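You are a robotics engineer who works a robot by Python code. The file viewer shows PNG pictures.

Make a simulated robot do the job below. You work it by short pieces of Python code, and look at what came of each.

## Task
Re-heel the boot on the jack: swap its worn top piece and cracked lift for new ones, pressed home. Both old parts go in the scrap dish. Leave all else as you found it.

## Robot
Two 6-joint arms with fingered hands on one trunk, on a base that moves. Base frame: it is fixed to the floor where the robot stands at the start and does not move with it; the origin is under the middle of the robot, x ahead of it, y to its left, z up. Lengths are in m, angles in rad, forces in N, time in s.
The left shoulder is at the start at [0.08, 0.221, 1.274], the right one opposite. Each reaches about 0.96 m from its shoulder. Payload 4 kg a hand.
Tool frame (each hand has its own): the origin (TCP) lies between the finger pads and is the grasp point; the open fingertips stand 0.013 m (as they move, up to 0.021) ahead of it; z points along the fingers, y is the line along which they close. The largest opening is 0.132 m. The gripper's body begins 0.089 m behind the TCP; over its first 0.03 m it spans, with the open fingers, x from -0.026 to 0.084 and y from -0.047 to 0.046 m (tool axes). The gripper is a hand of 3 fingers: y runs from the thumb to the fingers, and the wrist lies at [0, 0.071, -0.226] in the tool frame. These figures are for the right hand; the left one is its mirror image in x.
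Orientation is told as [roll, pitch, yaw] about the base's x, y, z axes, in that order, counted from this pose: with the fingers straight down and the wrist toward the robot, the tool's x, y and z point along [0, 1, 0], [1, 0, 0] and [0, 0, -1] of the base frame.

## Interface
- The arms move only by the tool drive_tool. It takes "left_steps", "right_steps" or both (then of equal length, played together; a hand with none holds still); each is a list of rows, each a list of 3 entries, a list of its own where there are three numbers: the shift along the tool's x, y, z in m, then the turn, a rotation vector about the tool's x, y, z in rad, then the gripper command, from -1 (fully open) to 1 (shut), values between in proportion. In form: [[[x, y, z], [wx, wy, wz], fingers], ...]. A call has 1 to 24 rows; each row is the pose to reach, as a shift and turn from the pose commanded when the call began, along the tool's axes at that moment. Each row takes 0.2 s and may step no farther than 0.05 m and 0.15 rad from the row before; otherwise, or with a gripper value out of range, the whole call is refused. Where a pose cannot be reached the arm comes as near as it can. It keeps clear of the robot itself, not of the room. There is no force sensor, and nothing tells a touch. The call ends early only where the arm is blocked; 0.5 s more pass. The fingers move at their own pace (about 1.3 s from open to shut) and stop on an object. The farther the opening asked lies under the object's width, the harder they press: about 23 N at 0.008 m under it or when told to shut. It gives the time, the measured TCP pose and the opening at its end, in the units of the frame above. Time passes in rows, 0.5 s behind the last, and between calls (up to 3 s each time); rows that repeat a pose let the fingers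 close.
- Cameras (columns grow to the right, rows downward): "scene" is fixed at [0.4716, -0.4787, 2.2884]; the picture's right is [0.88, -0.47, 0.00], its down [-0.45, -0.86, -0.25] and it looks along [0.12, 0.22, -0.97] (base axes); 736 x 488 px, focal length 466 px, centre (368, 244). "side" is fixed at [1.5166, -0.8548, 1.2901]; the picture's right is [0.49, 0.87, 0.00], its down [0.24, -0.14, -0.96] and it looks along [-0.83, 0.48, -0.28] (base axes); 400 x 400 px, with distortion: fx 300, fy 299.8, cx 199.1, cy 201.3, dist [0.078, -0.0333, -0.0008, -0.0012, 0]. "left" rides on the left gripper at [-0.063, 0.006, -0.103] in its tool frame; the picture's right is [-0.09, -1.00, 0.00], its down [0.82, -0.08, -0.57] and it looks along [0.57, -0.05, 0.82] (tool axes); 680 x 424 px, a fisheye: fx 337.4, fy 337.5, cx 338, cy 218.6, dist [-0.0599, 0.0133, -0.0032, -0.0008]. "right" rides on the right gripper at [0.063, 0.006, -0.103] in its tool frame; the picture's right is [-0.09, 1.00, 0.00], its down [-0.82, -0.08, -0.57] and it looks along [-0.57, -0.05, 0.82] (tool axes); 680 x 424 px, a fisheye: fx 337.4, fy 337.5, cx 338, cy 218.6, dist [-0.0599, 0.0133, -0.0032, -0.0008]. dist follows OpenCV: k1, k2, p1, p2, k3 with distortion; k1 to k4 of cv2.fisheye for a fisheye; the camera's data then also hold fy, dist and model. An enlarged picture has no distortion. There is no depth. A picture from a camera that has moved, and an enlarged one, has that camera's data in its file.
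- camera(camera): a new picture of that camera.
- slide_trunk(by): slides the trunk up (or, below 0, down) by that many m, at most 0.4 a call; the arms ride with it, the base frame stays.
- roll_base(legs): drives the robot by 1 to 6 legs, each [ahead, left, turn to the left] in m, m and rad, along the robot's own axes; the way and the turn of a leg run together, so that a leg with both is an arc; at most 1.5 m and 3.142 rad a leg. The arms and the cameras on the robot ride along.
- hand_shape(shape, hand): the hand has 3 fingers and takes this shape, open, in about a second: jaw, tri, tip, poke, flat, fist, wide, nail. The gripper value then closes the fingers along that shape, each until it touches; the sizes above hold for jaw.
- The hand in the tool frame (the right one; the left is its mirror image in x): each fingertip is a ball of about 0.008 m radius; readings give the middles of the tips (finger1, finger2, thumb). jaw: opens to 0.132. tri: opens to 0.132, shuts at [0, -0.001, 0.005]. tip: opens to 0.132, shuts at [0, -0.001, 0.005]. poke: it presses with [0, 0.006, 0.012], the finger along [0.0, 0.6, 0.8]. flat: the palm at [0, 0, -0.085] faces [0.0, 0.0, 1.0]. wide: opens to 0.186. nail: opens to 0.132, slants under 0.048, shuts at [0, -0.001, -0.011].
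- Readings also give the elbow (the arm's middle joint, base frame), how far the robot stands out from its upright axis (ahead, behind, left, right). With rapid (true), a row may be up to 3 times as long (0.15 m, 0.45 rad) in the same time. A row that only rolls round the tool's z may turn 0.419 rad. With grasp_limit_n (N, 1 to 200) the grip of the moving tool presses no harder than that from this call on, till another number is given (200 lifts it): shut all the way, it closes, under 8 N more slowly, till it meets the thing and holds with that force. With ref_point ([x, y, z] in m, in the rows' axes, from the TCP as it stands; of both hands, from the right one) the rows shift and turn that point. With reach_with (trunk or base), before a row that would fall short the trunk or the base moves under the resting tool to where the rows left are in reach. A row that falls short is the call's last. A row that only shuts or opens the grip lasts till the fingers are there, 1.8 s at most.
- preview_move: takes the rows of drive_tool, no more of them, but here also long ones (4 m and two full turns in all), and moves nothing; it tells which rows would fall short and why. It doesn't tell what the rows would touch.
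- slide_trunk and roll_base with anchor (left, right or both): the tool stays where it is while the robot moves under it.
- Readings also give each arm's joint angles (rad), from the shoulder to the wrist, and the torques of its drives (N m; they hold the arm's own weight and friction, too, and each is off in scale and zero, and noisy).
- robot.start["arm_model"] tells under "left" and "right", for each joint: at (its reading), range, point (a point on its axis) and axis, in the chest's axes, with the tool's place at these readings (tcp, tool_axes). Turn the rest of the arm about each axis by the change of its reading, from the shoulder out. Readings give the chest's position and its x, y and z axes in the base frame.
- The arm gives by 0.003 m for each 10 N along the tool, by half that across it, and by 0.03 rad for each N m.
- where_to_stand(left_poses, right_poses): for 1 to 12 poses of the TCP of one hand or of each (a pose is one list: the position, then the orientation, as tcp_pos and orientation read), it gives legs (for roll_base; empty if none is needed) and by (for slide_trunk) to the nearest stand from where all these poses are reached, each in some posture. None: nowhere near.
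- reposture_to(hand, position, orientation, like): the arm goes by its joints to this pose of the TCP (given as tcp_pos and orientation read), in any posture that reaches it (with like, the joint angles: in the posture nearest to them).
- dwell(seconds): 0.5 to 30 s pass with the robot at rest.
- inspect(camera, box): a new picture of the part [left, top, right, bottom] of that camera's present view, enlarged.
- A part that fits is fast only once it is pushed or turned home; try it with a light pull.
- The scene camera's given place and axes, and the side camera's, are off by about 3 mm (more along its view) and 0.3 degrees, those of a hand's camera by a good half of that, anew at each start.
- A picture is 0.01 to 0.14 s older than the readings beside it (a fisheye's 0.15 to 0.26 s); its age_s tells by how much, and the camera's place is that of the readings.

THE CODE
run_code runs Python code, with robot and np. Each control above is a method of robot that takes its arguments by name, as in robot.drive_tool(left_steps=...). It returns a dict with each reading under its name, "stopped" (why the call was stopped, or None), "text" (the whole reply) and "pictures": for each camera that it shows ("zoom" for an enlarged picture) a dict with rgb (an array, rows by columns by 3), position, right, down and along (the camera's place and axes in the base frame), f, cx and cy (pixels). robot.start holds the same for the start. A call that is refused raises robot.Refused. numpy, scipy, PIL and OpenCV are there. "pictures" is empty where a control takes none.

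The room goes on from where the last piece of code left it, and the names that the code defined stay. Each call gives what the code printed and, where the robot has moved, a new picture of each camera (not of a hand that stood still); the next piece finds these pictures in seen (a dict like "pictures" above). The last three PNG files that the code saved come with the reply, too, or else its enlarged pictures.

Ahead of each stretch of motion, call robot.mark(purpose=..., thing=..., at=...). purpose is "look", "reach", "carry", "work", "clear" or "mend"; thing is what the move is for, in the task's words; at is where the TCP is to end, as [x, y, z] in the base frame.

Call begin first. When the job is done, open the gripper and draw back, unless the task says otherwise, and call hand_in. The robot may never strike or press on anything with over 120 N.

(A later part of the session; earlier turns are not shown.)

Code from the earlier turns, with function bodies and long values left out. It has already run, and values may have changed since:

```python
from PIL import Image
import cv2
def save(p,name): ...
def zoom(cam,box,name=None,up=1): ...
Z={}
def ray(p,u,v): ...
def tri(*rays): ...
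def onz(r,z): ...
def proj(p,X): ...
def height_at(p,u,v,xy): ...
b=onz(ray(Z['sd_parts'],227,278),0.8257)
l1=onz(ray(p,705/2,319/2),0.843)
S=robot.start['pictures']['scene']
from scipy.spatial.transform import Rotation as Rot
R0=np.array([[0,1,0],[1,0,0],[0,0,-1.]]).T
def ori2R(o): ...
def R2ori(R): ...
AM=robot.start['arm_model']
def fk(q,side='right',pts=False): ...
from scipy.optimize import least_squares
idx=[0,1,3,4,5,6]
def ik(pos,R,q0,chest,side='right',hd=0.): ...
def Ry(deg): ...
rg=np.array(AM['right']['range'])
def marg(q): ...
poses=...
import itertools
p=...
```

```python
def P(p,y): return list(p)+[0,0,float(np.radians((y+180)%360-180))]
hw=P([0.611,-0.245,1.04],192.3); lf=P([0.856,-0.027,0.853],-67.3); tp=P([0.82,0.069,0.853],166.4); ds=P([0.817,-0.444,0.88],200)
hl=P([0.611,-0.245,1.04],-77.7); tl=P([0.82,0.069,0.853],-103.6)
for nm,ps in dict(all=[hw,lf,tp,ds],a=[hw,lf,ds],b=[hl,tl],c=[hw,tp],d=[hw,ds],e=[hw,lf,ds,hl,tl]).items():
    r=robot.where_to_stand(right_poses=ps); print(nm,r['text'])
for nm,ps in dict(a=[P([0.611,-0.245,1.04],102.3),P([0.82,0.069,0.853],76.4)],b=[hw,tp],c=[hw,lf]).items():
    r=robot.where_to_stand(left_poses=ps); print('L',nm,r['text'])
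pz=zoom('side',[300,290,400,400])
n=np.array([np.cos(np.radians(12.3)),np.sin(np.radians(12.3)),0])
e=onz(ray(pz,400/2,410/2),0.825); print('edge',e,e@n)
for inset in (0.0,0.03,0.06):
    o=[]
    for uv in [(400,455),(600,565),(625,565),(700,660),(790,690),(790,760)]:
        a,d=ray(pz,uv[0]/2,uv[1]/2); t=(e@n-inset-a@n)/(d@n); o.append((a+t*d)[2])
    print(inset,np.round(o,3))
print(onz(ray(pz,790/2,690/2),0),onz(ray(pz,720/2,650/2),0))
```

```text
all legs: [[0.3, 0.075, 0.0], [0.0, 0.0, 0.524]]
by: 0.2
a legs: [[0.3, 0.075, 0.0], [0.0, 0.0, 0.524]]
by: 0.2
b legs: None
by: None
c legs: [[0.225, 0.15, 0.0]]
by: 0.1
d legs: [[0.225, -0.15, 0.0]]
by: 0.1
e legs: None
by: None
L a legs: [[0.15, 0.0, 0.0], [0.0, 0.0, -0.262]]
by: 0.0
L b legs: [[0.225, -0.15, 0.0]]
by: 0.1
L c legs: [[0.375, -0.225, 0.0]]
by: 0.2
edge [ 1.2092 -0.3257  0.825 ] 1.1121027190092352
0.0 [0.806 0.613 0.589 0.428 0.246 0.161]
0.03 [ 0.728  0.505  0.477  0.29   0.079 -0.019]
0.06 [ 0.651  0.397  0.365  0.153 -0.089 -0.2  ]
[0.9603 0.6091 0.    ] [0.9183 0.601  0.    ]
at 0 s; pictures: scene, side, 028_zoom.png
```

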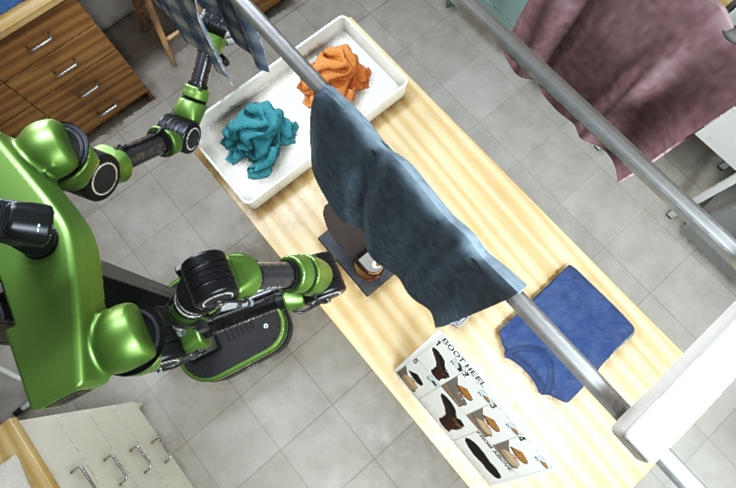

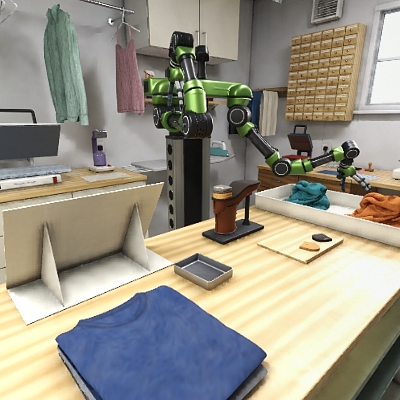

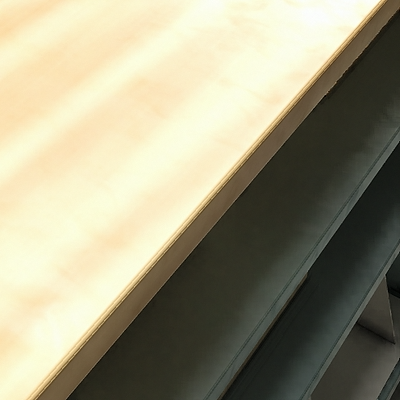

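```python
pr=zoom('right',[380,0,680,424])
print({k:v for k,v in pr.items() if k!='rgb'},pr['rgb'].shape)
pb=zoom('scene',[100,220,400,440])
led=tri(ray(pr,487/1.5,330/1.5),ray(pb,604/1.5,352/1.5)); print('led',led)
for uv in [(548,10),(570,200),(592,380),(612,580)]:
    r_=ray(pr,uv[0]/1.5,uv[1]/1.5); print([ (onz(r_,z)@n).round(3) for z in (0.8,0.5,0.3,0.2,0)],onz(r_,0.25))
print('base front',[onz(ray(pr,uv[0]/1.5,uv[1]/1.5),led[0][2]) for uv in [(510,310),(502,220),(490,358),(470,184)]])
for nm,uv in dict(h1=(890,174),h2=(913,162),l1=(871,205),l2=(880,160),t1=(943,1),t2=(979,12)).items(): print(nm,onz(ray(pr,uv[0]/1.5,uv[1]/1.5),0.843))
def Rz(a): return Rot.from_euler('z',a).as_matrix()
def margs(q,side):
    rg=np.array(AM[side]['range']); m=np.minimum(q-rg[:,0],rg[:,1]-q); m[3]=min(rg[3,1]-q[3],(q[3]-0.3)/2); return m[idx].min()
PR={'heelW':([0.611,-0.245,1.03],-167.7),'heelWup':([0.611,-0.245,1.09],-167.7),'dish':([0.817,-0.444,0.86],-150),'lift':([0.856,-0.027,0.853],-67.3),'liftup':([0.856,-0.027,0.92],-80)}
PL={'heelW':([0.611,-0.245,1.04],-167.7),'heelWup':([0.611,-0.245,1.08],-167.7),'top':([0.82,0.069,0.853],166.4)}
res=[]
for bx,by,hd,cz in itertools.product((0.17,0.22),(0.08,0.13),(0,12),(1.38,1.44)):
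    ch=np.array([bx,by,cz]); s=''; 
    for nm,(p,y) in PR.items():
        q,e=ik(p,Ry(y),[0,0.6,0,1.2,-2.5,1.5,-1],ch,'right',np.radians(hd)); s+=f' {nm}:'+(f'{margs(q,"right"):.2f}' if e<1e-3 else '--')
    s+=' |L'
    for nm,(p,y) in PL.items():
        q,e=ik(p,Ry(y),[0,0.6,0,1.2,-0.5,-1.5,-2],ch,'left',np.radians(hd)); s+=f' {nm}:'+(f'{margs(q,"left"):.2f}' if e<1e-3 else '--')
    print(bx,by,hd,cz,s)
```

```text
{'position': array([ 0.2417, -0.1805,  1.4304]), 'right': array([ 0.9957, -0.0931, -0.0011]), 'down': array([-0.0755, -0.8135,  0.5767]), 'along': array([-0.0545, -0.5741, -0.8169]), 'f': 158.5, 'cx': 339.9, 'cy': 339.9, 'age_s': 0.176} (680, 680, 3)
led (array([ 0.1537, -0.1332,  0.2472]), [0.0001740057405113821, 0.00017400574051143488])
[np.float64(0.352), np.float64(0.425), np.float64(0.474), np.float64(0.499), np.float64(0.548)] [0.3952 0.4716 0.25  ]
[np.float64(0.353), np.float64(0.428), np.float64(0.477), np.float64(0.502), np.float64(0.551)] [0.4643 0.1675 0.25  ]
[np.float64(0.358), np.float64(0.435), np.float64(0.486), np.float64(0.511), np.float64(0.562)] [ 0.5865 -0.3494  0.25  ]
[np.float64(0.355), np.float64(0.429), np.float64(0.479), np.float64(0.504), np.float64(0.554)] [ 0.8819 -1.7383  0.25  ]
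base front [array([ 0.2504, -0.0808,  0.2472]), array([0.2453, 0.147 , 0.2472]), array([ 0.1524, -0.2272,  0.2472]), array([0.1549, 0.2292, 0.2472])]
h1 [ 0.833  -0.0272  0.843 ]
h2 [ 0.858  -0.0186  0.843 ]
l1 [ 0.8279 -0.057   0.843 ]
l2 [ 0.8078 -0.0121  0.843 ]
t1 [0.7913 0.1048 0.843 ]
t2 [0.8412 0.0936 0.843 ]
0.17 0.08 0 1.38  heelW:0.10 heelWup:-- dish:0.30 lift:0.16 liftup:0.25 |L heelW:0.28 heelWup:0.21 top:0.05
0.17 0.08 0 1.44  heelW:0.09 heelWup:0.10 dish:0.16 lift:-- liftup:0.25 |L heelW:0.38 heelWup:0.31 top:0.08
0.17 0.08 12 1.38  heelW:0.11 heelWup:-- dish:0.37 lift:0.17 liftup:0.14 |L heelW:0.31 heelWup:0.33 top:0.05
0.17 0.08 12 1.44  heelW:0.16 heelWup:0.11 dish:0.27 lift:0.23 liftup:0.26 |L heelW:0.26 heelWup:0.30 top:0.09
0.17 0.13 0 1.38  heelW:0.14 heelWup:-- dish:0.17 lift:0.17 liftup:0.19 |L heelW:0.26 heelWup:0.29 top:0.15
0.17 0.13 0 1.44  heelW:0.17 heelWup:0.14 dish:-- lift:-- liftup:0.26 |L heelW:0.20 heelWup:0.25 top:0.20
0.17 0.13 12 1.38  heelW:0.09 heelWup:-- dish:0.27 lift:0.12 liftup:0.09 |L heelW:0.04 heelWup:0.10 top:0.16
0.17 0.13 12 1.44  heelW:0.24 heelWup:0.09 dish:0.10 lift:0.23 liftup:0.21 |L heelW:-- heelWup:-0.04 top:0.08
0.22 0.08 0 1.38  heelW:0.07 heelWup:-- dish:0.36 lift:0.19 liftup:0.16 |L heelW:0.19 heelWup:0.13 top:0.08
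0.22 0.08 0 1.44  heelW:0.13 heelWup:0.07 dish:0.33 lift:0.24 liftup:0.28 |L heelW:0.29 heelWup:0.22 top:0.11
0.22 0.08 12 1.38  heelW:-- heelWup:-- dish:0.37 lift:0.09 liftup:0.08 |L heelW:0.29 heelWup:0.23 top:0.07
0.22 0.08 12 1.44  heelW:0.09 heelWup:-- dish:0.39 lift:0.23 liftup:0.20 |L heelW:0.35 heelWup:0.32 top:0.11
0.22 0.13 0 1.38  heelW:0.09 heelWup:-- dish:0.34 lift:0.13 liftup:0.10 |L heelW:0.28 heelWup:0.22 top:0.18
0.22 0.13 0 1.44  heelW:0.21 heelWup:0.09 dish:0.21 lift:0.25 liftup:0.22 |L heelW:0.29 heelWup:0.31 top:0.23
0.22 0.13 12 1.38  heelW:0.03 heelWup:-- dish:0.39 lift:0.03 liftup:0.02 |L heelW:0.22 heelWup:0.25 top:0.17
0.22 0.13 12 1.44  heelW:0.17 heelWup:0.03 dish:0.29 lift:0.17 liftup:0.13 |L heelW:0.14 heelWup:0.20 top:0.23
at 0 s; pictures: 030_zoom.png, 031_zoom.png
```

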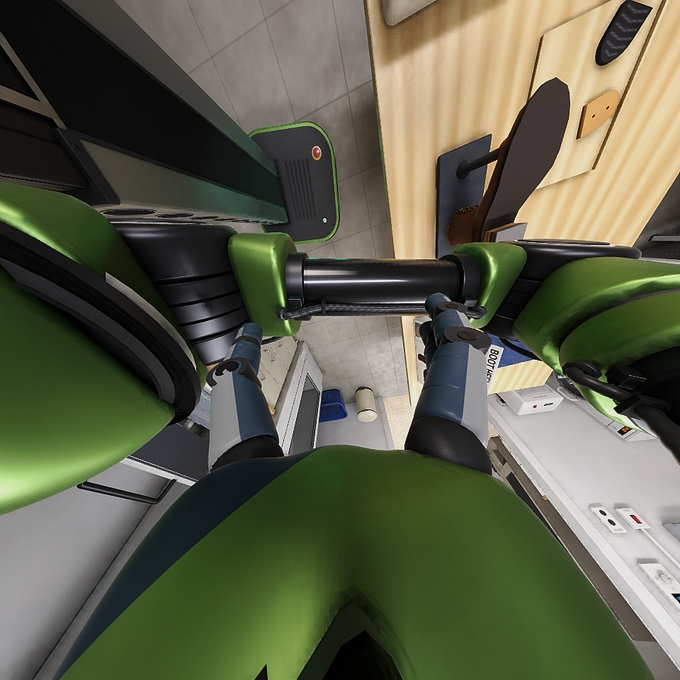

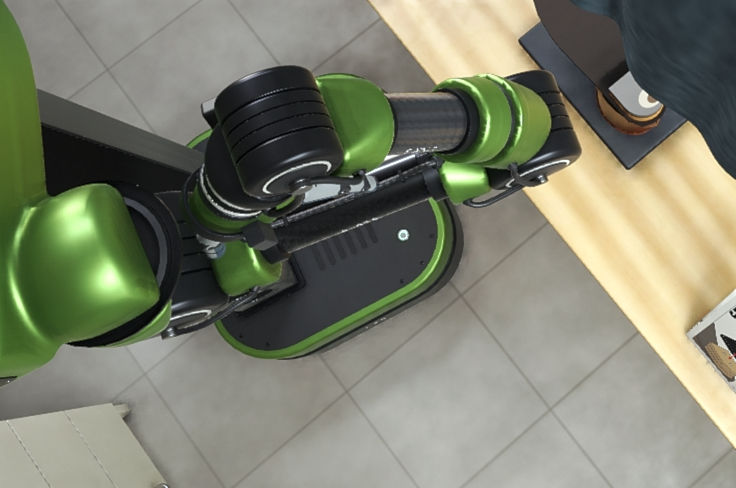

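```python
pboot=zoom('side',[190,165,280,255],'a.png',2)
print('toe',tri(ray(pr,557,78),ray(pboot,310,71)))
for uv in [(528,112),(515,140),(567,90),(565,130),(548,170),(520,200)]:
    print(uv,onz(ray(pr,*uv),1.03))
hc=np.array([0.611,-0.245]); tdir=np.array([-0.213,0.977]); ndir=np.array([0.977,0.213])
for uv,off in [((194,72),-0.045),((240,64),-0.04),((290,67),-0.02),((240,105),0.045),((280,85),0.045)]:
    o,d=ray(pboot,*uv); t=(hc@ndir+off-o[:2]@ndir)/(d[:2]@ndir); print(uv,o+t*d)
print('column',[onz(ray(pr,*uv),0.25) for uv in [(277,160),(284,203),(288,224)]])
best=[]
for bx,by,hd,cz in itertools.product((0.19,0.21,0.23),(0.10,0.125),(0,6),(1.44,1.47)):
    ch=np.array([bx,by,cz]); s=''; 
    for nm,(p,y) in PR.items():
        q,e=ik(p,Ry(y),[0,0.6,0,1.2,-2.5,1.5,-1],ch,'right',np.radians(hd)); s+=f' {nm}:'+(f'{margs(q,"right"):.2f}' if e<1e-3 else '--')
        if nm=='lift': s+=str((Rz(np.radians(hd))@fk(q,pts=True)[2][4]+ch).round(2))
    s+=' |L'
    for nm,(p,y) in PL.items():
        q,e=ik(p,Ry(y),[0,0.6,0,1.2,-0.5,-1.5,-2],ch,'left',np.radians(hd)); s+=f' {nm}:'+(f'{margs(q,"left"):.2f}' if e<1e-3 else '--')
    print(bx,by,hd,cz,s)
```

```text
toe (array([ 0.5743, -0.0303,  1.0222]), [0.0023564389029700713, 0.0023564389029700544])
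(528, 112) [ 0.542  -0.0626  1.03  ]
(515, 140) [ 0.5372 -0.0901  1.03  ]
(567, 90) [ 0.5873 -0.0472  1.03  ]
(565, 130) [ 0.6111 -0.0866  1.03  ]
(548, 170) [ 0.6134 -0.1315  1.03  ]
(520, 200) [ 0.5867 -0.169   1.03  ]
(194, 72) [ 0.5416 -0.1381  1.028 ]
(240, 64) [ 0.5339 -0.0791  1.0279]
(290, 67) [ 0.5426 -0.0253  1.021 ]
(240, 105) [ 0.6385 -0.1598  1.02  ]
(280, 85) [ 0.6271 -0.1075  1.0293]
column [array([-0.0503,  0.1294,  0.25  ]), array([-0.064 , -0.0356,  0.25  ]), array([-0.0684, -0.1317,  0.25  ])]
0.19 0.1 0 1.44  heelW:0.14 heelWup:0.14 dish:0.19 lift:0.08[ 0.66 -0.1   1.15] liftup:0.31 |L heelW:0.35 heelWup:0.31 top:0.14
0.19 0.1 0 1.47  heelW:0.14 heelWup:0.14 dish:0.05 lift:--[ 0.67 -0.1   1.19] liftup:0.28 |L heelW:0.32 heelWup:0.36 top:0.16
0.19 0.1 6 1.44  heelW:0.17 heelWup:0.11 dish:0.24 lift:0.22[ 0.65 -0.1   1.12] liftup:0.26 |L heelW:0.29 heelWup:0.33 top:0.14
0.19 0.1 6 1.47  heelW:0.17 heelWup:0.16 dish:0.15 lift:0.12[ 0.66 -0.1   1.15] liftup:0.33 |L heelW:0.25 heelWup:0.30 top:0.17
0.19 0.125 0 1.44  heelW:0.18 heelWup:0.12 dish:0.08 lift:0.08[ 0.66 -0.09  1.14] liftup:0.28 |L heelW:0.26 heelWup:0.30 top:0.20
0.19 0.125 0 1.47  heelW:0.17 heelWup:0.18 dish:-- lift:--[ 0.67 -0.09  1.19] liftup:0.28 |L heelW:0.22 heelWup:0.27 top:0.23
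0.19 0.125 6 1.44  heelW:0.21 heelWup:0.10 dish:0.17 lift:0.22[ 0.65 -0.09  1.11] liftup:0.23 |L heelW:0.18 heelWup:0.23 top:0.20
0.19 0.125 6 1.47  heelW:0.21 heelWup:0.19 dish:-0.00 lift:0.12[ 0.66 -0.09  1.15] liftup:0.30 |L heelW:0.12 heelWup:0.20 top:0.23
0.21 0.1 0 1.44  heelW:0.16 heelWup:0.12 dish:0.26 lift:0.21[ 0.65 -0.1   1.12] liftup:0.27 |L heelW:0.34 heelWup:0.27 top:0.15
0.21 0.1 0 1.47  heelW:0.15 heelWup:0.16 dish:0.17 lift:0.09[ 0.66 -0.1   1.15] liftup:0.34 |L heelW:0.35 heelWup:0.32 top:0.18
0.21 0.1 6 1.44  heelW:0.16 heelWup:0.07 dish:0.30 lift:0.28[ 0.65 -0.1   1.1 ] liftup:0.23 |L heelW:0.32 heelWup:0.33 top:0.15
0.21 0.1 6 1.47  heelW:0.19 heelWup:0.12 dish:0.23 lift:0.22[ 0.66 -0.1   1.13] liftup:0.29 |L heelW:0.29 heelWup:0.33 top:0.18
0.21 0.125 0 1.44  heelW:0.20 heelWup:0.10 dish:0.19 lift:0.21[ 0.65 -0.09  1.12] liftup:0.24 |L heelW:0.30 heelWup:0.32 top:0.21
0.21 0.125 0 1.47  heelW:0.19 heelWup:0.19 dish:0.06 lift:0.10[ 0.66 -0.09  1.15] liftup:0.31 |L heelW:0.26 heelWup:0.31 top:0.24
0.21 0.125 6 1.44  heelW:0.20 heelWup:0.08 dish:0.24 lift:0.25[ 0.65 -0.09  1.1 ] liftup:0.20 |L heelW:0.23 heelWup:0.27 top:0.21
0.21 0.125 6 1.47  heelW:0.23 heelWup:0.15 dish:0.15 lift:0.23[ 0.66 -0.09  1.13] liftup:0.26 |L heelW:0.18 heelWup:0.24 top:0.24
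0.23 0.1 0 1.44  heelW:0.16 heelWup:0.07 dish:0.32 lift:0.29[ 0.65 -0.1   1.1 ] liftup:0.24 |L heelW:0.31 heelWup:0.24 top:0.17
0.23 0.1 0 1.47  heelW:0.17 heelWup:0.11 dish:0.25 lift:0.21[ 0.66 -0.1   1.13] liftup:0.31 |L heelW:0.36 heelWup:0.29 top:0.19
0.23 0.1 6 1.44  heelW:0.12 heelWup:0.03 dish:0.35 lift:0.24[ 0.65 -0.1   1.09] liftup:0.20 |L heelW:0.35 heelWup:0.29 top:0.17
0.23 0.1 6 1.47  heelW:0.18 heelWup:0.07 dish:0.29 lift:0.30[ 0.65 -0.1   1.11] liftup:0.26 |L heelW:0.32 heelWup:0.34 top:0.19
0.23 0.125 0 1.44  heelW:0.19 heelWup:0.08 dish:0.26 lift:0.27[ 0.65 -0.09  1.1 ] liftup:0.21 |L heelW:0.33 heelWup:0.28 top:0.22
0.23 0.125 0 1.47  heelW:0.21 heelWup:0.15 dish:0.17 lift:0.21[ 0.66 -0.09  1.13] liftup:0.28 |L heelW:0.29 heelWup:0.34 top:0.25
0.23 0.125 6 1.44  heelW:0.16 heelWup:0.06 dish:0.30 lift:0.21[ 0.65 -0.09  1.09] liftup:0.17 |L heelW:0.27 heelWup:0.30 top:0.22
0.23 0.125 6 1.47  heelW:0.22 heelWup:0.11 dish:0.22 lift:0.29[ 0.65 -0.09  1.11] liftup:0.23 |L heelW:0.22 heelWup:0.28 top:0.25
at 0 s; pictures: a.png
```

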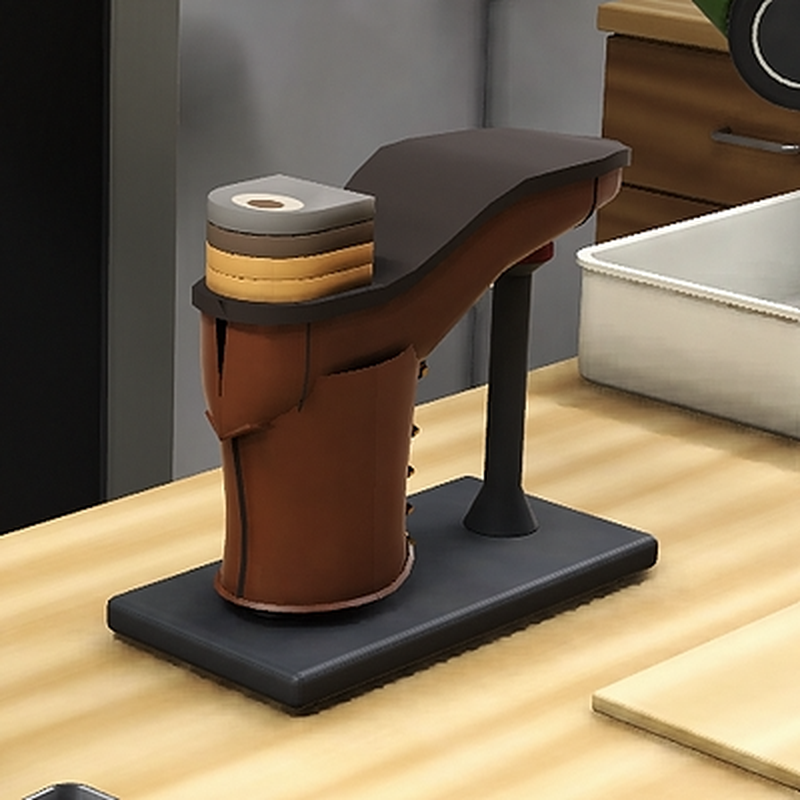

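```python
pt=zoom('side',[230,0,330,60],'a.png',2)
for z in (1.6,1.7,1.8,1.9,2.0):
    print(z,[onz(ray(S,*uv),z)[:2].round(2) for uv in [(232,85),(270,70),(312,165),(370,255),(437,325),(320,85),(520,295)]])
SD=robot.start['pictures']['side']
for uv in [(232,85),(270,70)]:
    print(tri(ray(S,*uv),ray(SD,278,4)))
```

```text
1.6 [array([0.48, 0.03]), array([0.55, 0.02]), array([ 0.54, -0.17]), array([ 0.55, -0.34]), array([ 0.59, -0.48]), array([ 0.61, -0.04]), array([ 0.72, -0.5 ])]
1.7 [array([ 0.48, -0.05]), array([ 0.54, -0.05]), array([ 0.53, -0.21]), array([ 0.54, -0.36]), array([ 0.57, -0.48]), array([ 0.59, -0.11]), array([ 0.68, -0.49])]
1.8 [array([ 0.48, -0.12]), array([ 0.53, -0.12]), array([ 0.52, -0.26]), array([ 0.53, -0.38]), array([ 0.55, -0.48]), array([ 0.57, -0.17]), array([ 0.65, -0.49])]
1.9 [array([ 0.48, -0.19]), array([ 0.52, -0.2 ]), array([ 0.51, -0.3 ]), array([ 0.51, -0.4 ]), array([ 0.54, -0.48]), array([ 0.55, -0.23]), array([ 0.61, -0.49])]
2.0 [array([ 0.48, -0.27]), array([ 0.5 , -0.27]), array([ 0.5 , -0.35]), array([ 0.5 , -0.42]), array([ 0.52, -0.48]), array([ 0.53, -0.3 ]), array([ 0.57, -0.49])]
(array([0.5118, 0.0143, 1.6696]), [0.04507121359639358, 0.045071213596393433])
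(array([ 0.5598, -0.0035,  1.6639]), [0.024027112452968527, 0.024027112452968465])
at 0 s; pictures: a.png
```

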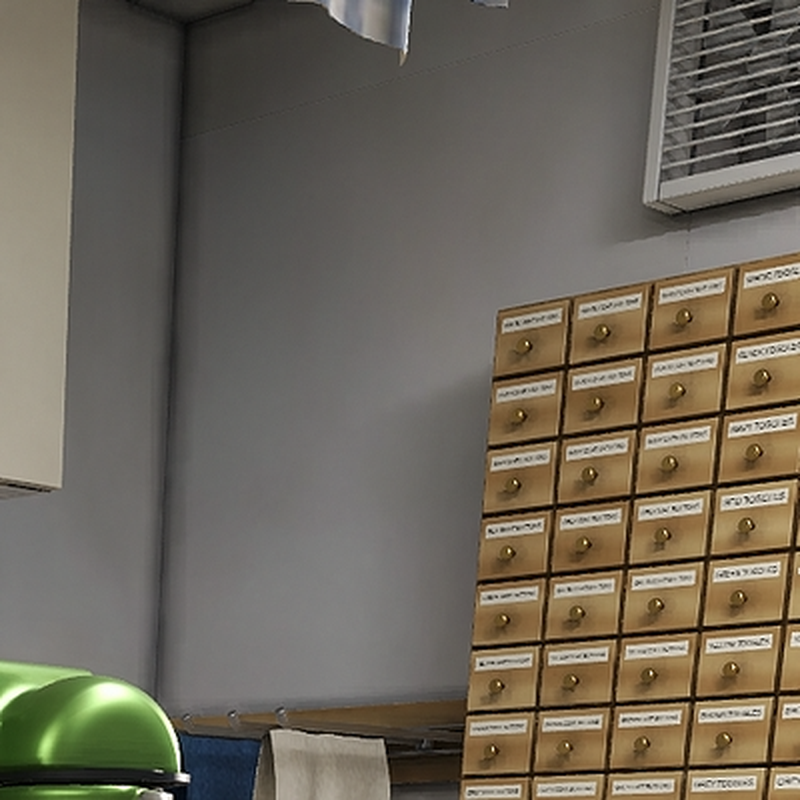

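```python
ch=np.array([0.0034,0.0011,1.46]); shift=np.array([0.215,0.105,0])
pre=np.array([0.611,-0.247,1.095])
qT,e=ik(pre-shift,Ry(192.3),[0,0.6,0,1.2,-2.5,1.5,-1],ch); print(qT,e)
q0=np.array(robot.start['right_joint angles'])
p0=fk(q0)[0]+ch; p1=fk(qT)[0]+ch
for s in np.linspace(0,1,11):
    p,R,Pts=fk(q0+(qT-q0)*s,pts=True); p=p+ch
    d=np.linalg.norm(np.cross(p-p0,(p1-p0)/np.linalg.norm(p1-p0)))
    print(round(s,1),p.round(2),'dev',d.round(2),'wrist',(Pts[5]+ch).round(2),'elbow',(Pts[3]+ch).round(2),'z',R[:,2].round(2))
```

```text
[ 0.5352 -0.0061  0.      2.4392 -2.6701  1.8524 -0.4802] 7.56620031769509e-08
0.0 [ 0.23 -0.25  1.52] dev 0.0 wrist [ 0.3  -0.25  1.74] elbow [ 0.45 -0.26  1.43] z [ 0.  0. -1.]
0.1 [ 0.25 -0.2   1.49] dev 0.05 wrist [ 0.33 -0.26  1.71] elbow [ 0.44 -0.28  1.38] z [-0.08  0.19 -0.98]
0.2 [ 0.28 -0.16  1.48] dev 0.1 wrist [ 0.36 -0.28  1.67] elbow [ 0.43 -0.29  1.33] z [-0.09  0.36 -0.93]
0.3 [ 0.32 -0.14  1.46] dev 0.14 wrist [ 0.38 -0.29  1.63] elbow [ 0.4  -0.3   1.28] z [-0.04  0.48 -0.87]
0.4 [ 0.37 -0.13  1.43] dev 0.17 wrist [ 0.39 -0.31  1.58] elbow [ 0.37 -0.3   1.24] z [ 0.04  0.55 -0.83]
0.5 [ 0.42 -0.14  1.39] dev 0.19 wrist [ 0.39 -0.33  1.54] elbow [ 0.34 -0.31  1.2 ] z [ 0.15  0.56 -0.81]
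0.6 [ 0.46 -0.17  1.34] dev 0.2 wrist [ 0.39 -0.34  1.49] elbow [ 0.3  -0.3   1.16] z [ 0.23  0.51 -0.83]
0.7 [ 0.48 -0.21  1.28] dev 0.18 wrist [ 0.38 -0.35  1.44] elbow [ 0.25 -0.29  1.13] z [ 0.28  0.4  -0.87]
0.8 [ 0.48 -0.26  1.22] dev 0.14 wrist [ 0.37 -0.36  1.4 ] elbow [ 0.21 -0.28  1.11] z [ 0.26  0.27 -0.93]
0.9 [ 0.45 -0.31  1.15] dev 0.08 wrist [ 0.35 -0.37  1.36] elbow [ 0.16 -0.26  1.09] z [ 0.16  0.13 -0.98]
1.0 [ 0.4  -0.35  1.09] dev 0.0 wrist [ 0.33 -0.37  1.32] elbow [ 0.11 -0.24  1.09] z [-0.  0. -1.]
at 0 s; pictures: none, as the robot has not moved
```

```python
robot.mark(purpose='reach',thing='worn top piece',at=[0.611,-0.247,1.095])
r=robot.slide_trunk(by=0.186); print(r['stopped'],r['chest position'])
try:
    r=robot.reposture_to(hand='right',position=list(map(float,pre-shift)),orientation=[0,0,float(np.radians(-167.7))],like=list(map(float,qT)))
    print(r['text'])
except robot.Refused as e: print('refused',e)
```

```text
None [0.0039, 0.0008, 1.4584]
clock: 7.5
left_tcp_pos: [0.5311, 0.6853, 1.0696]
left_orientation: [0.373, -0.341, -0.065]
left_finger_gap: 0.1319
left_shape: jaw
left_fingertips: [[-0.0118, 0.0735, 0.0048], [0.0128, 0.0741, 0.0047], [0.0006, -0.0752, 0.0045]]
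left_joint angles: [0.716, 0.651, 0.0, 1.354, -0.531, -2.016, -0.82]
left_joint torques: [0.3, 20.16, 0.4, 3.37, -0.01, 0.02, 0.21]
left_elbow: [0.2728, 0.3913, 1.1828]
right_tcp_pos: [0.3957, -0.3509, 1.095]
right_orientation: [0.002, -0.001, -2.929]
right_finger_gap: 0.1321
right_shape: jaw
right_fingertips: [[0.0122, 0.0737, 0.0045], [-0.0117, 0.0743, 0.0048], [0.0, -0.0753, 0.0046]]
right_joint angles: [0.539, -0.003, 0.0, 2.449, -2.665, 1.861, -0.476]
right_joint torques: [0.11, 7.97, 0.16, 3.66, 0.1, -0.39, -0.18]
right_elbow: [0.1103, -0.2399, 1.0838]
trunk travel left (down, up): [-0.712, 0.128]
robot x, y, heading: [-0.0041, -0.0013, 0.006]
stands out: [0.616, 0.29, 0.705, 0.442]
chest position: [0.0032, 0.0015, 1.4588]
chest axes: [[1.0, 0.0, -0.0021], [0.0, 1.0, -0.0008], [0.0021, 0.0008, 1.0]]
at 7 s; pictures: scene, right, left, side
```

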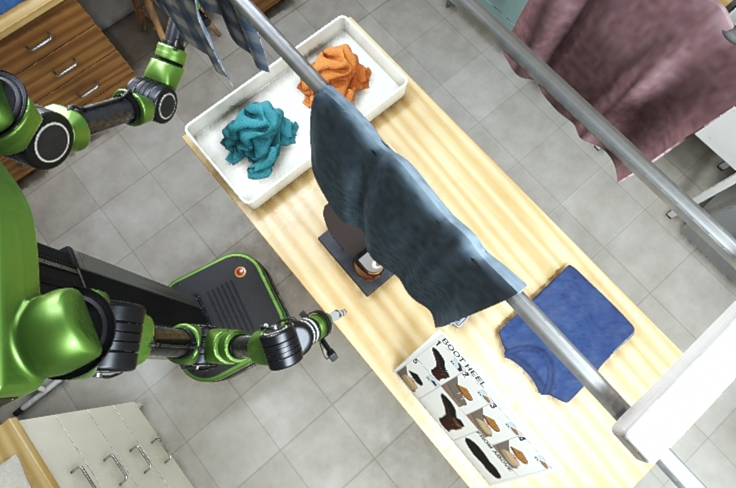

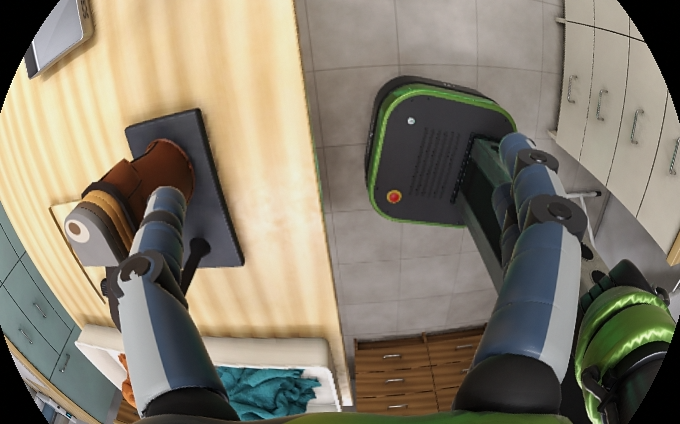

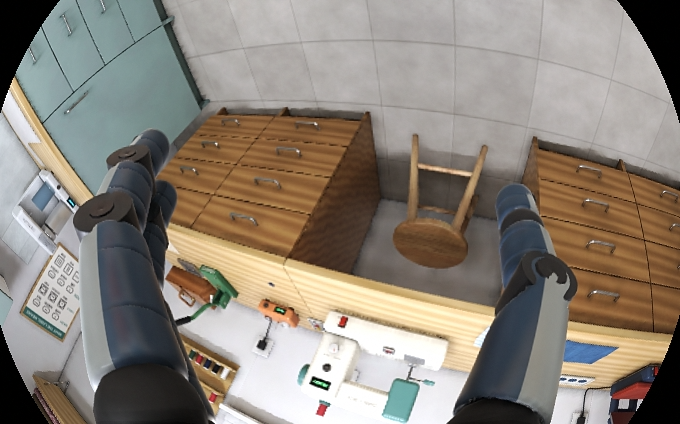

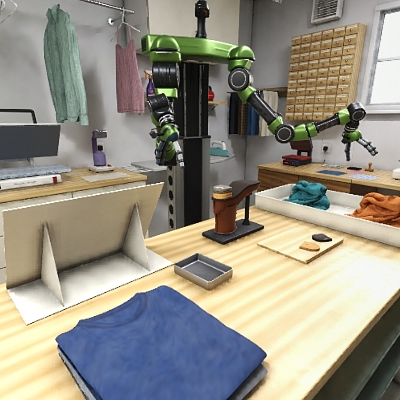

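```python
pe=zoom('right',[270,90,370,240],'a.png',1.5)
print(pe['position'],pe['position']@n)
p2=zoom('right',[30,150,170,290],'b.png',1.5)
p3=zoom('scene',[160,100,360,330],'c.png',1.5)
```

```text
[ 0.4041 -0.4153  1.1976] 0.3063525972092923
at 7 s; pictures: a.png, b.png, c.png
```

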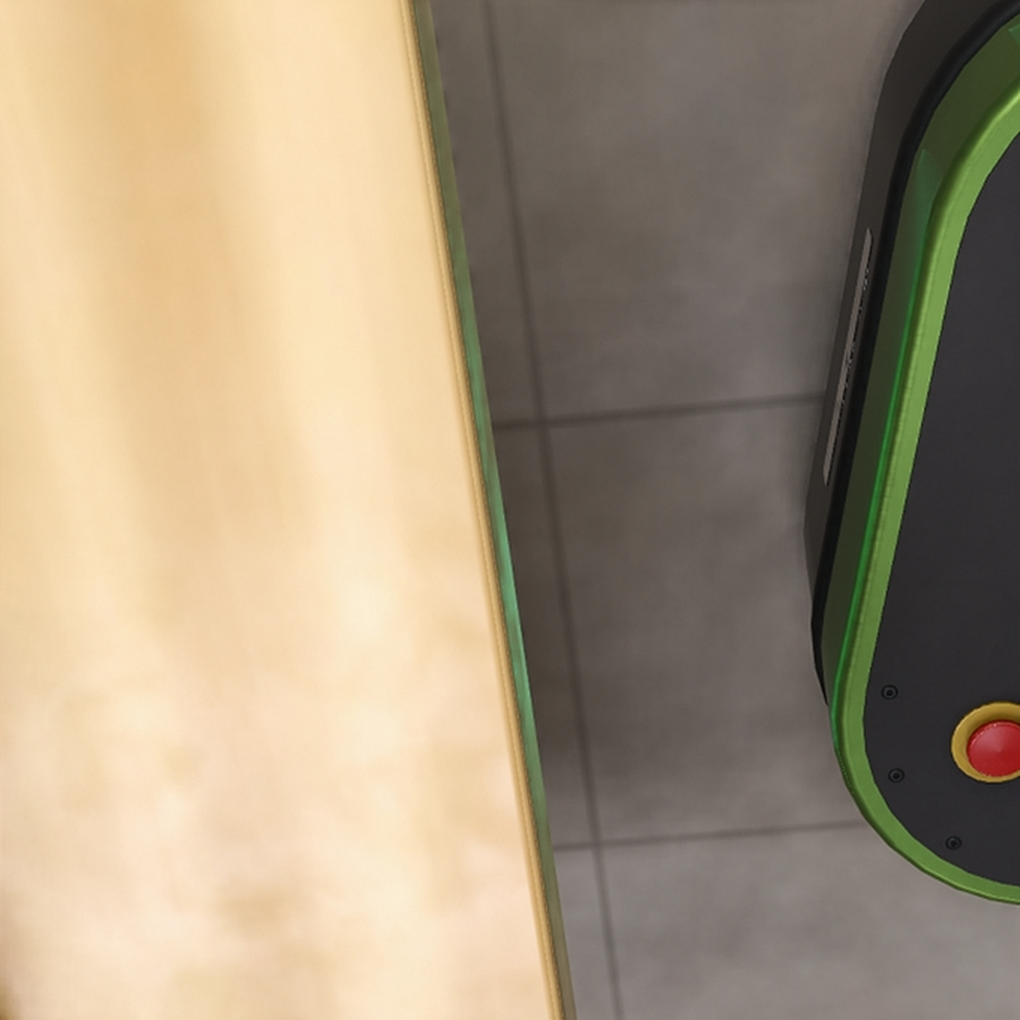

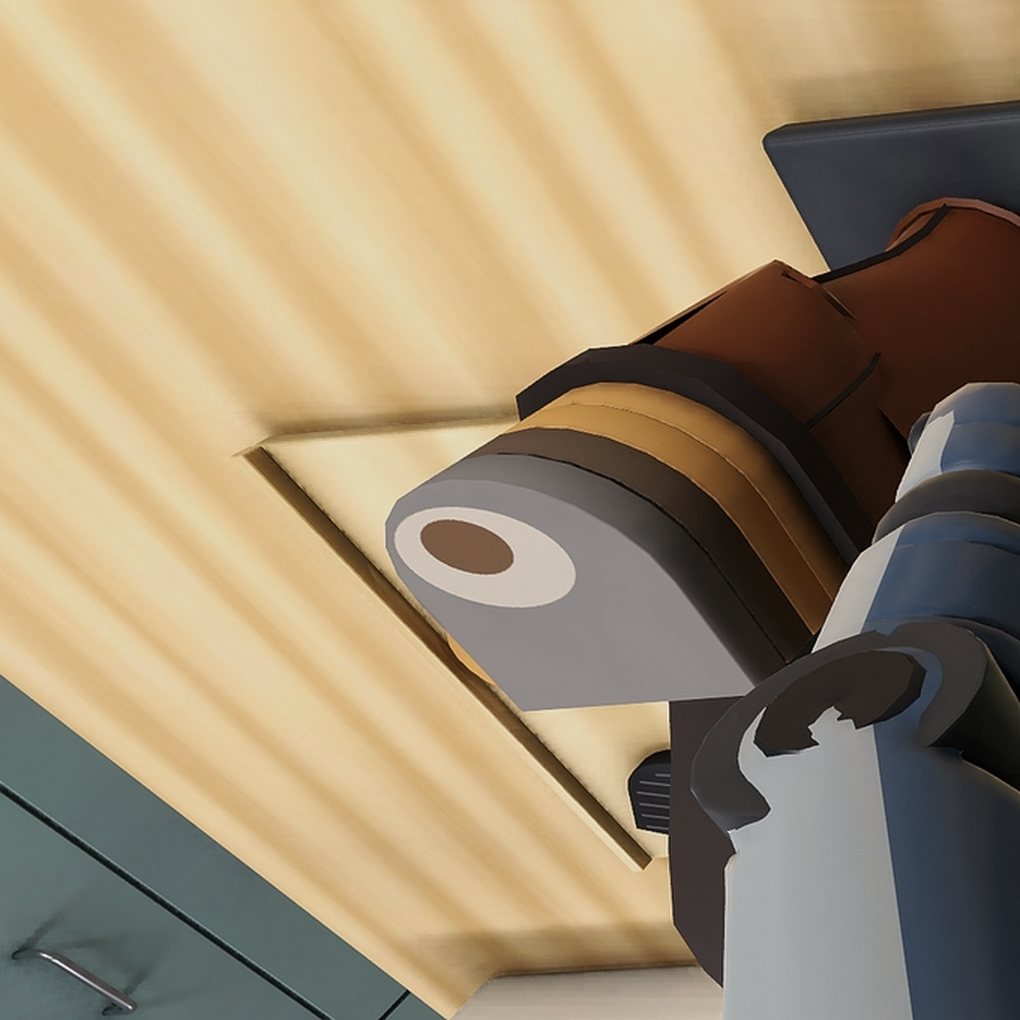

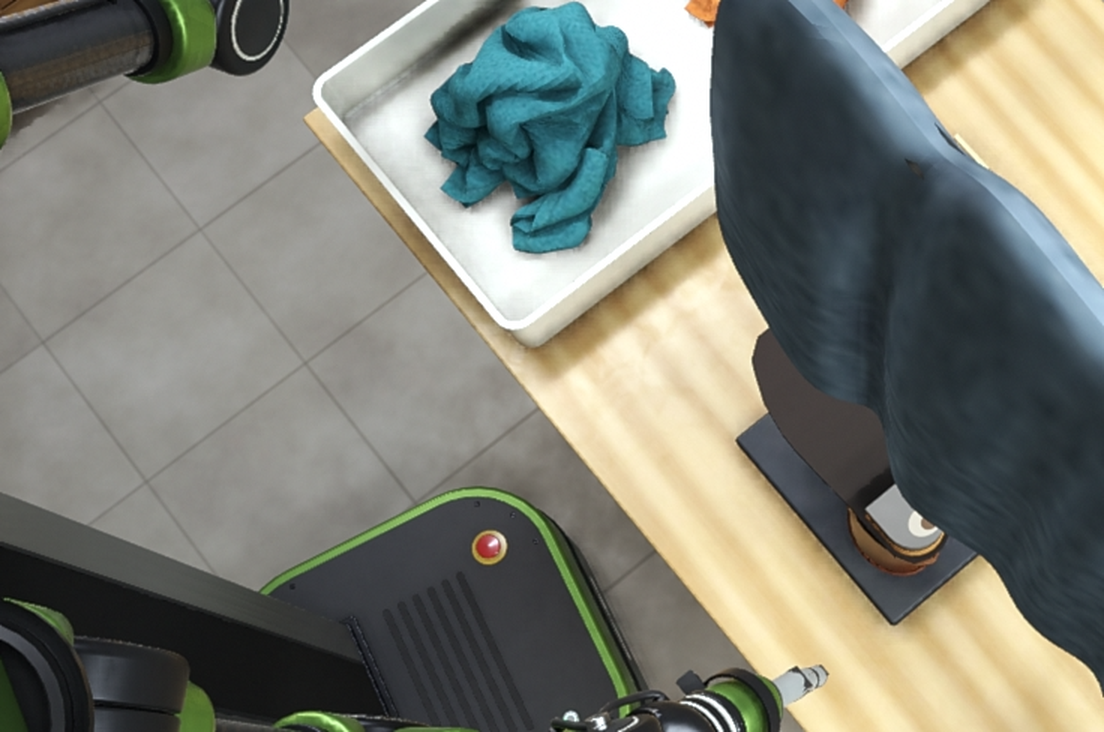

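```python
print('table corner',onz(ray(p3,305/1.5,120/1.5),0.825))
im=pr['rgb'].copy()
def foot(cx,cy,hd,z):
    pts=[]
    for (sx,sy,a0) in [(1,1,0),(-1,1,90),(-1,-1,180),(1,-1,270)]:
        for a in np.radians(np.linspace(a0,a0+90,8)):
            pts.append([sx*0.155+0.115*np.cos(a),sy*0.135+0.115*np.sin(a),z])
    return (Rz(hd)@np.array(pts).T).T+[cx,cy,0]
for (cx,cy,col) in [(0,0,(255,0,0)),(0.215,0.105,(0,0,255))]:
  for z in (0.1,0.25):
    cv2.polylines(im,[proj(pr,foot(cx,cy,0,z)).round().astype(np.int32)],True,col,1)
Image.fromarray(im[:300,200:500]).resize((900,900),Image.LANCZOS).save('a.png')
pe2=zoom('right',[300,290,400,424],'b.png',1.3)
```

```text
table corner [0.2578 0.4842 0.825 ]
at 7 s; pictures: a.png, b.png
```

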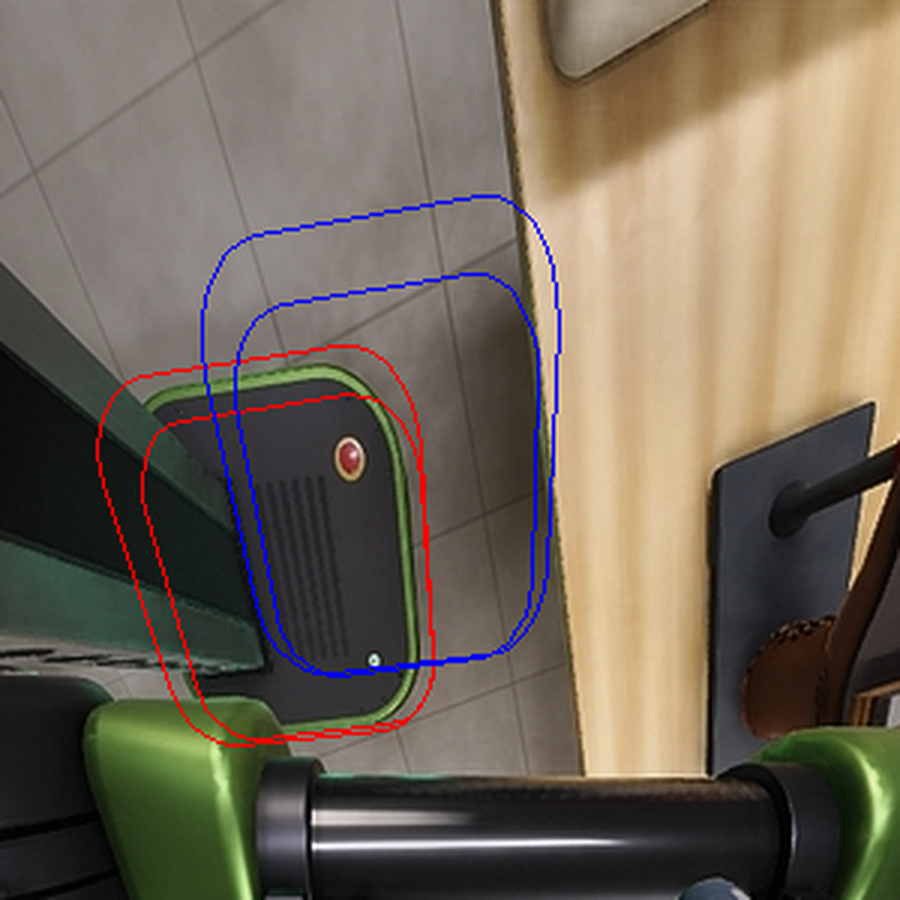

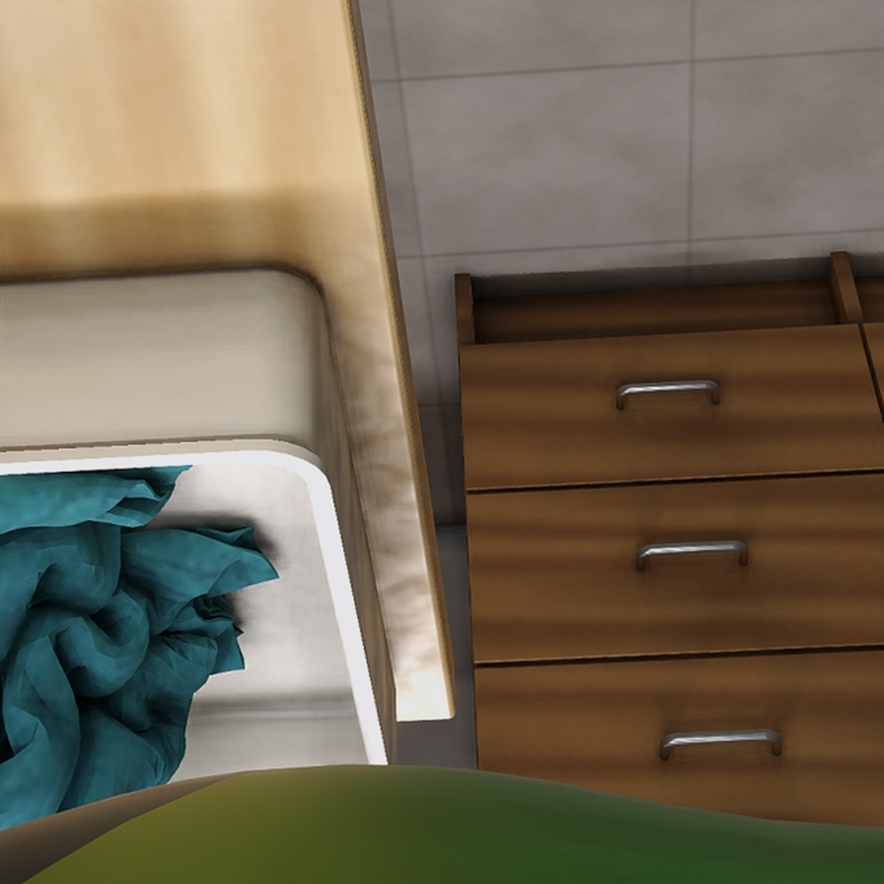

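```python
robot.mark(purpose='reach',thing='worn top piece',at=[0.625,-0.21,1.095])
r=robot.roll_base(legs=[[0.2,0.095,0.09]]); print(r['text'])
```

```text
clock: 10.1
left_tcp_pos: [0.6606, 0.834, 1.0692]
left_orientation: [0.373, -0.341, 0.025]
left_finger_gap: 0.1319
left_shape: jaw
left_fingertips: [[-0.0118, 0.0735, 0.0048], [0.0128, 0.0741, 0.0047], [0.0006, -0.0752, 0.0045]]
left_joint angles: [0.716, 0.649, 0.0, 1.354, -0.531, -2.016, -0.822]
left_joint torques: [-0.39, 21.1, 0.53, 3.19, 0.03, 0.12, 0.25]
left_elbow: [0.4327, 0.5162, 1.1855]
right_tcp_pos: [0.6188, -0.2114, 1.0943]
right_orientation: [0.001, -0.002, -2.836]
right_finger_gap: 0.1321
right_shape: jaw
right_fingertips: [[0.0122, 0.0737, 0.0045], [-0.0117, 0.0743, 0.0048], [0.0, -0.0753, 0.0046]]
right_joint angles: [0.541, -0.003, 0.0, 2.449, -2.665, 1.861, -0.476]
right_joint torques: [-0.83, 8.21, 0.25, 2.94, -0.03, -0.54, -0.13]
right_elbow: [0.3245, -0.1263, 1.0816]
trunk travel left (down, up): [-0.711, 0.129]
robot x, y, heading: [0.1923, 0.1033, 0.094]
stands out: [0.615, 0.29, 0.705, 0.442]
chest position: [0.1951, 0.1044, 1.4588]
chest axes: [[0.9959, 0.0905, -0.0014], [-0.0905, 0.9959, -0.0005], [0.0014, 0.0006, 1.0]]
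at 10 s; pictures: scene, right, left, side
```

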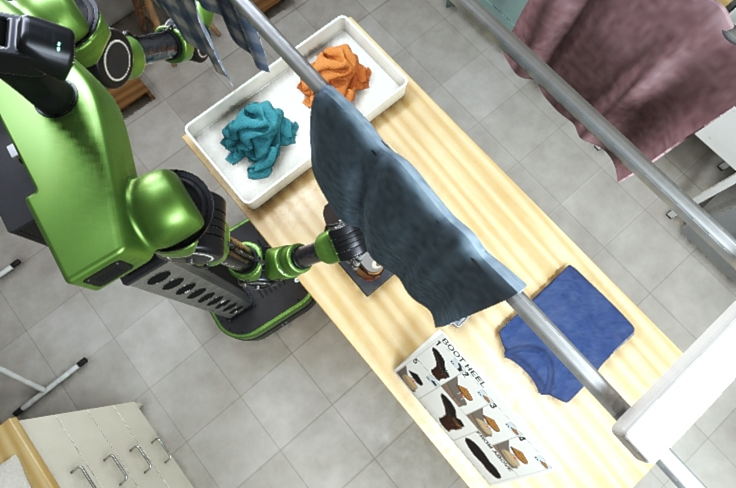

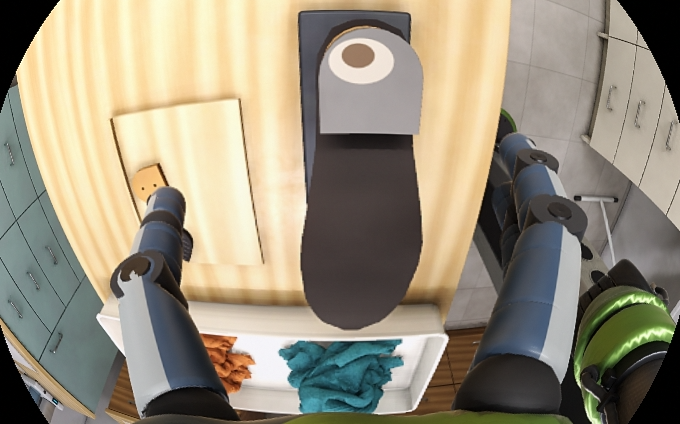

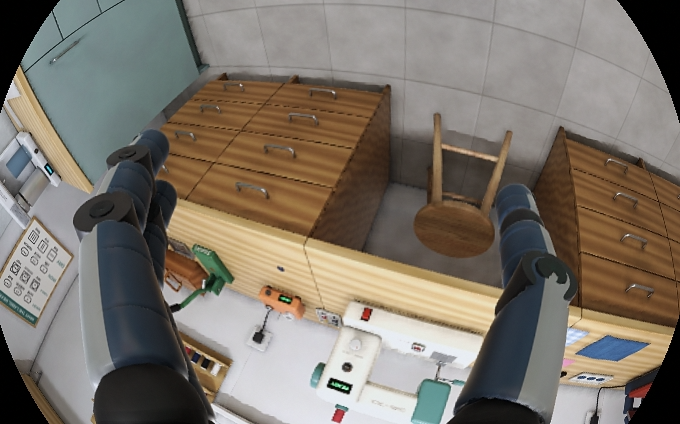

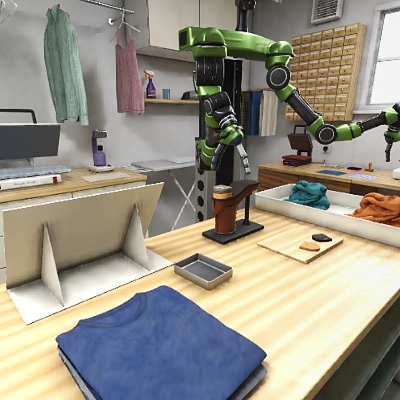

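```python
ST=r
def state(r,side='right'):
    return np.array(r[side+'_tcp_pos']),ori2R(r[side+'_orientation'])
def rect(p,c,z,half=0.05,res=0.0001,ang=0.):
    # top view of plane z; image right = +x rotated by ang, image up = +y rotated by ang
    N=int(2*half/res); g=(np.arange(N)-N/2+0.5)*res
    ex=np.array([np.cos(ang),np.sin(ang)]); ey=np.array([-np.sin(ang),np.cos(ang)])
    XY=np.array(c)[None,None,:2]+g[None,:,None]*ex-g[:,None,None]*ey
    X=np.concatenate([XY,np.full((N,N,1),z)],-1)
    uv=proj(p,X).astype(np.float32)-0.5*0
    return cv2.remap(p['rgb'],uv[...,0],uv[...,1],cv2.INTER_CUBIC)
A1=zoom('right',[300,10,440,150],'a.png',1.5)
print({k:v for k,v in A1.items() if k!='rgb'})
Image.fromarray(rect(A1,[0.611,-0.245],1.0305,ang=np.radians(12.3))).save('b.png')
A1s=zoom('side',[195,130,265,200],'c.png',2)
```

```text
{'position': array([ 0.6344, -0.2745,  1.1975]), 'right': array([-0.9776, -0.2109,  0.0004]), 'down': array([-0.1724,  0.8005,  0.574 ]), 'along': array([-0.1214,  0.561 , -0.8189]), 'f': 1213.7, 'cx': 193.7, 'cy': 931.5, 'age_s': 0.155}
at 10 s; pictures: a.png, b.png, c.png
```

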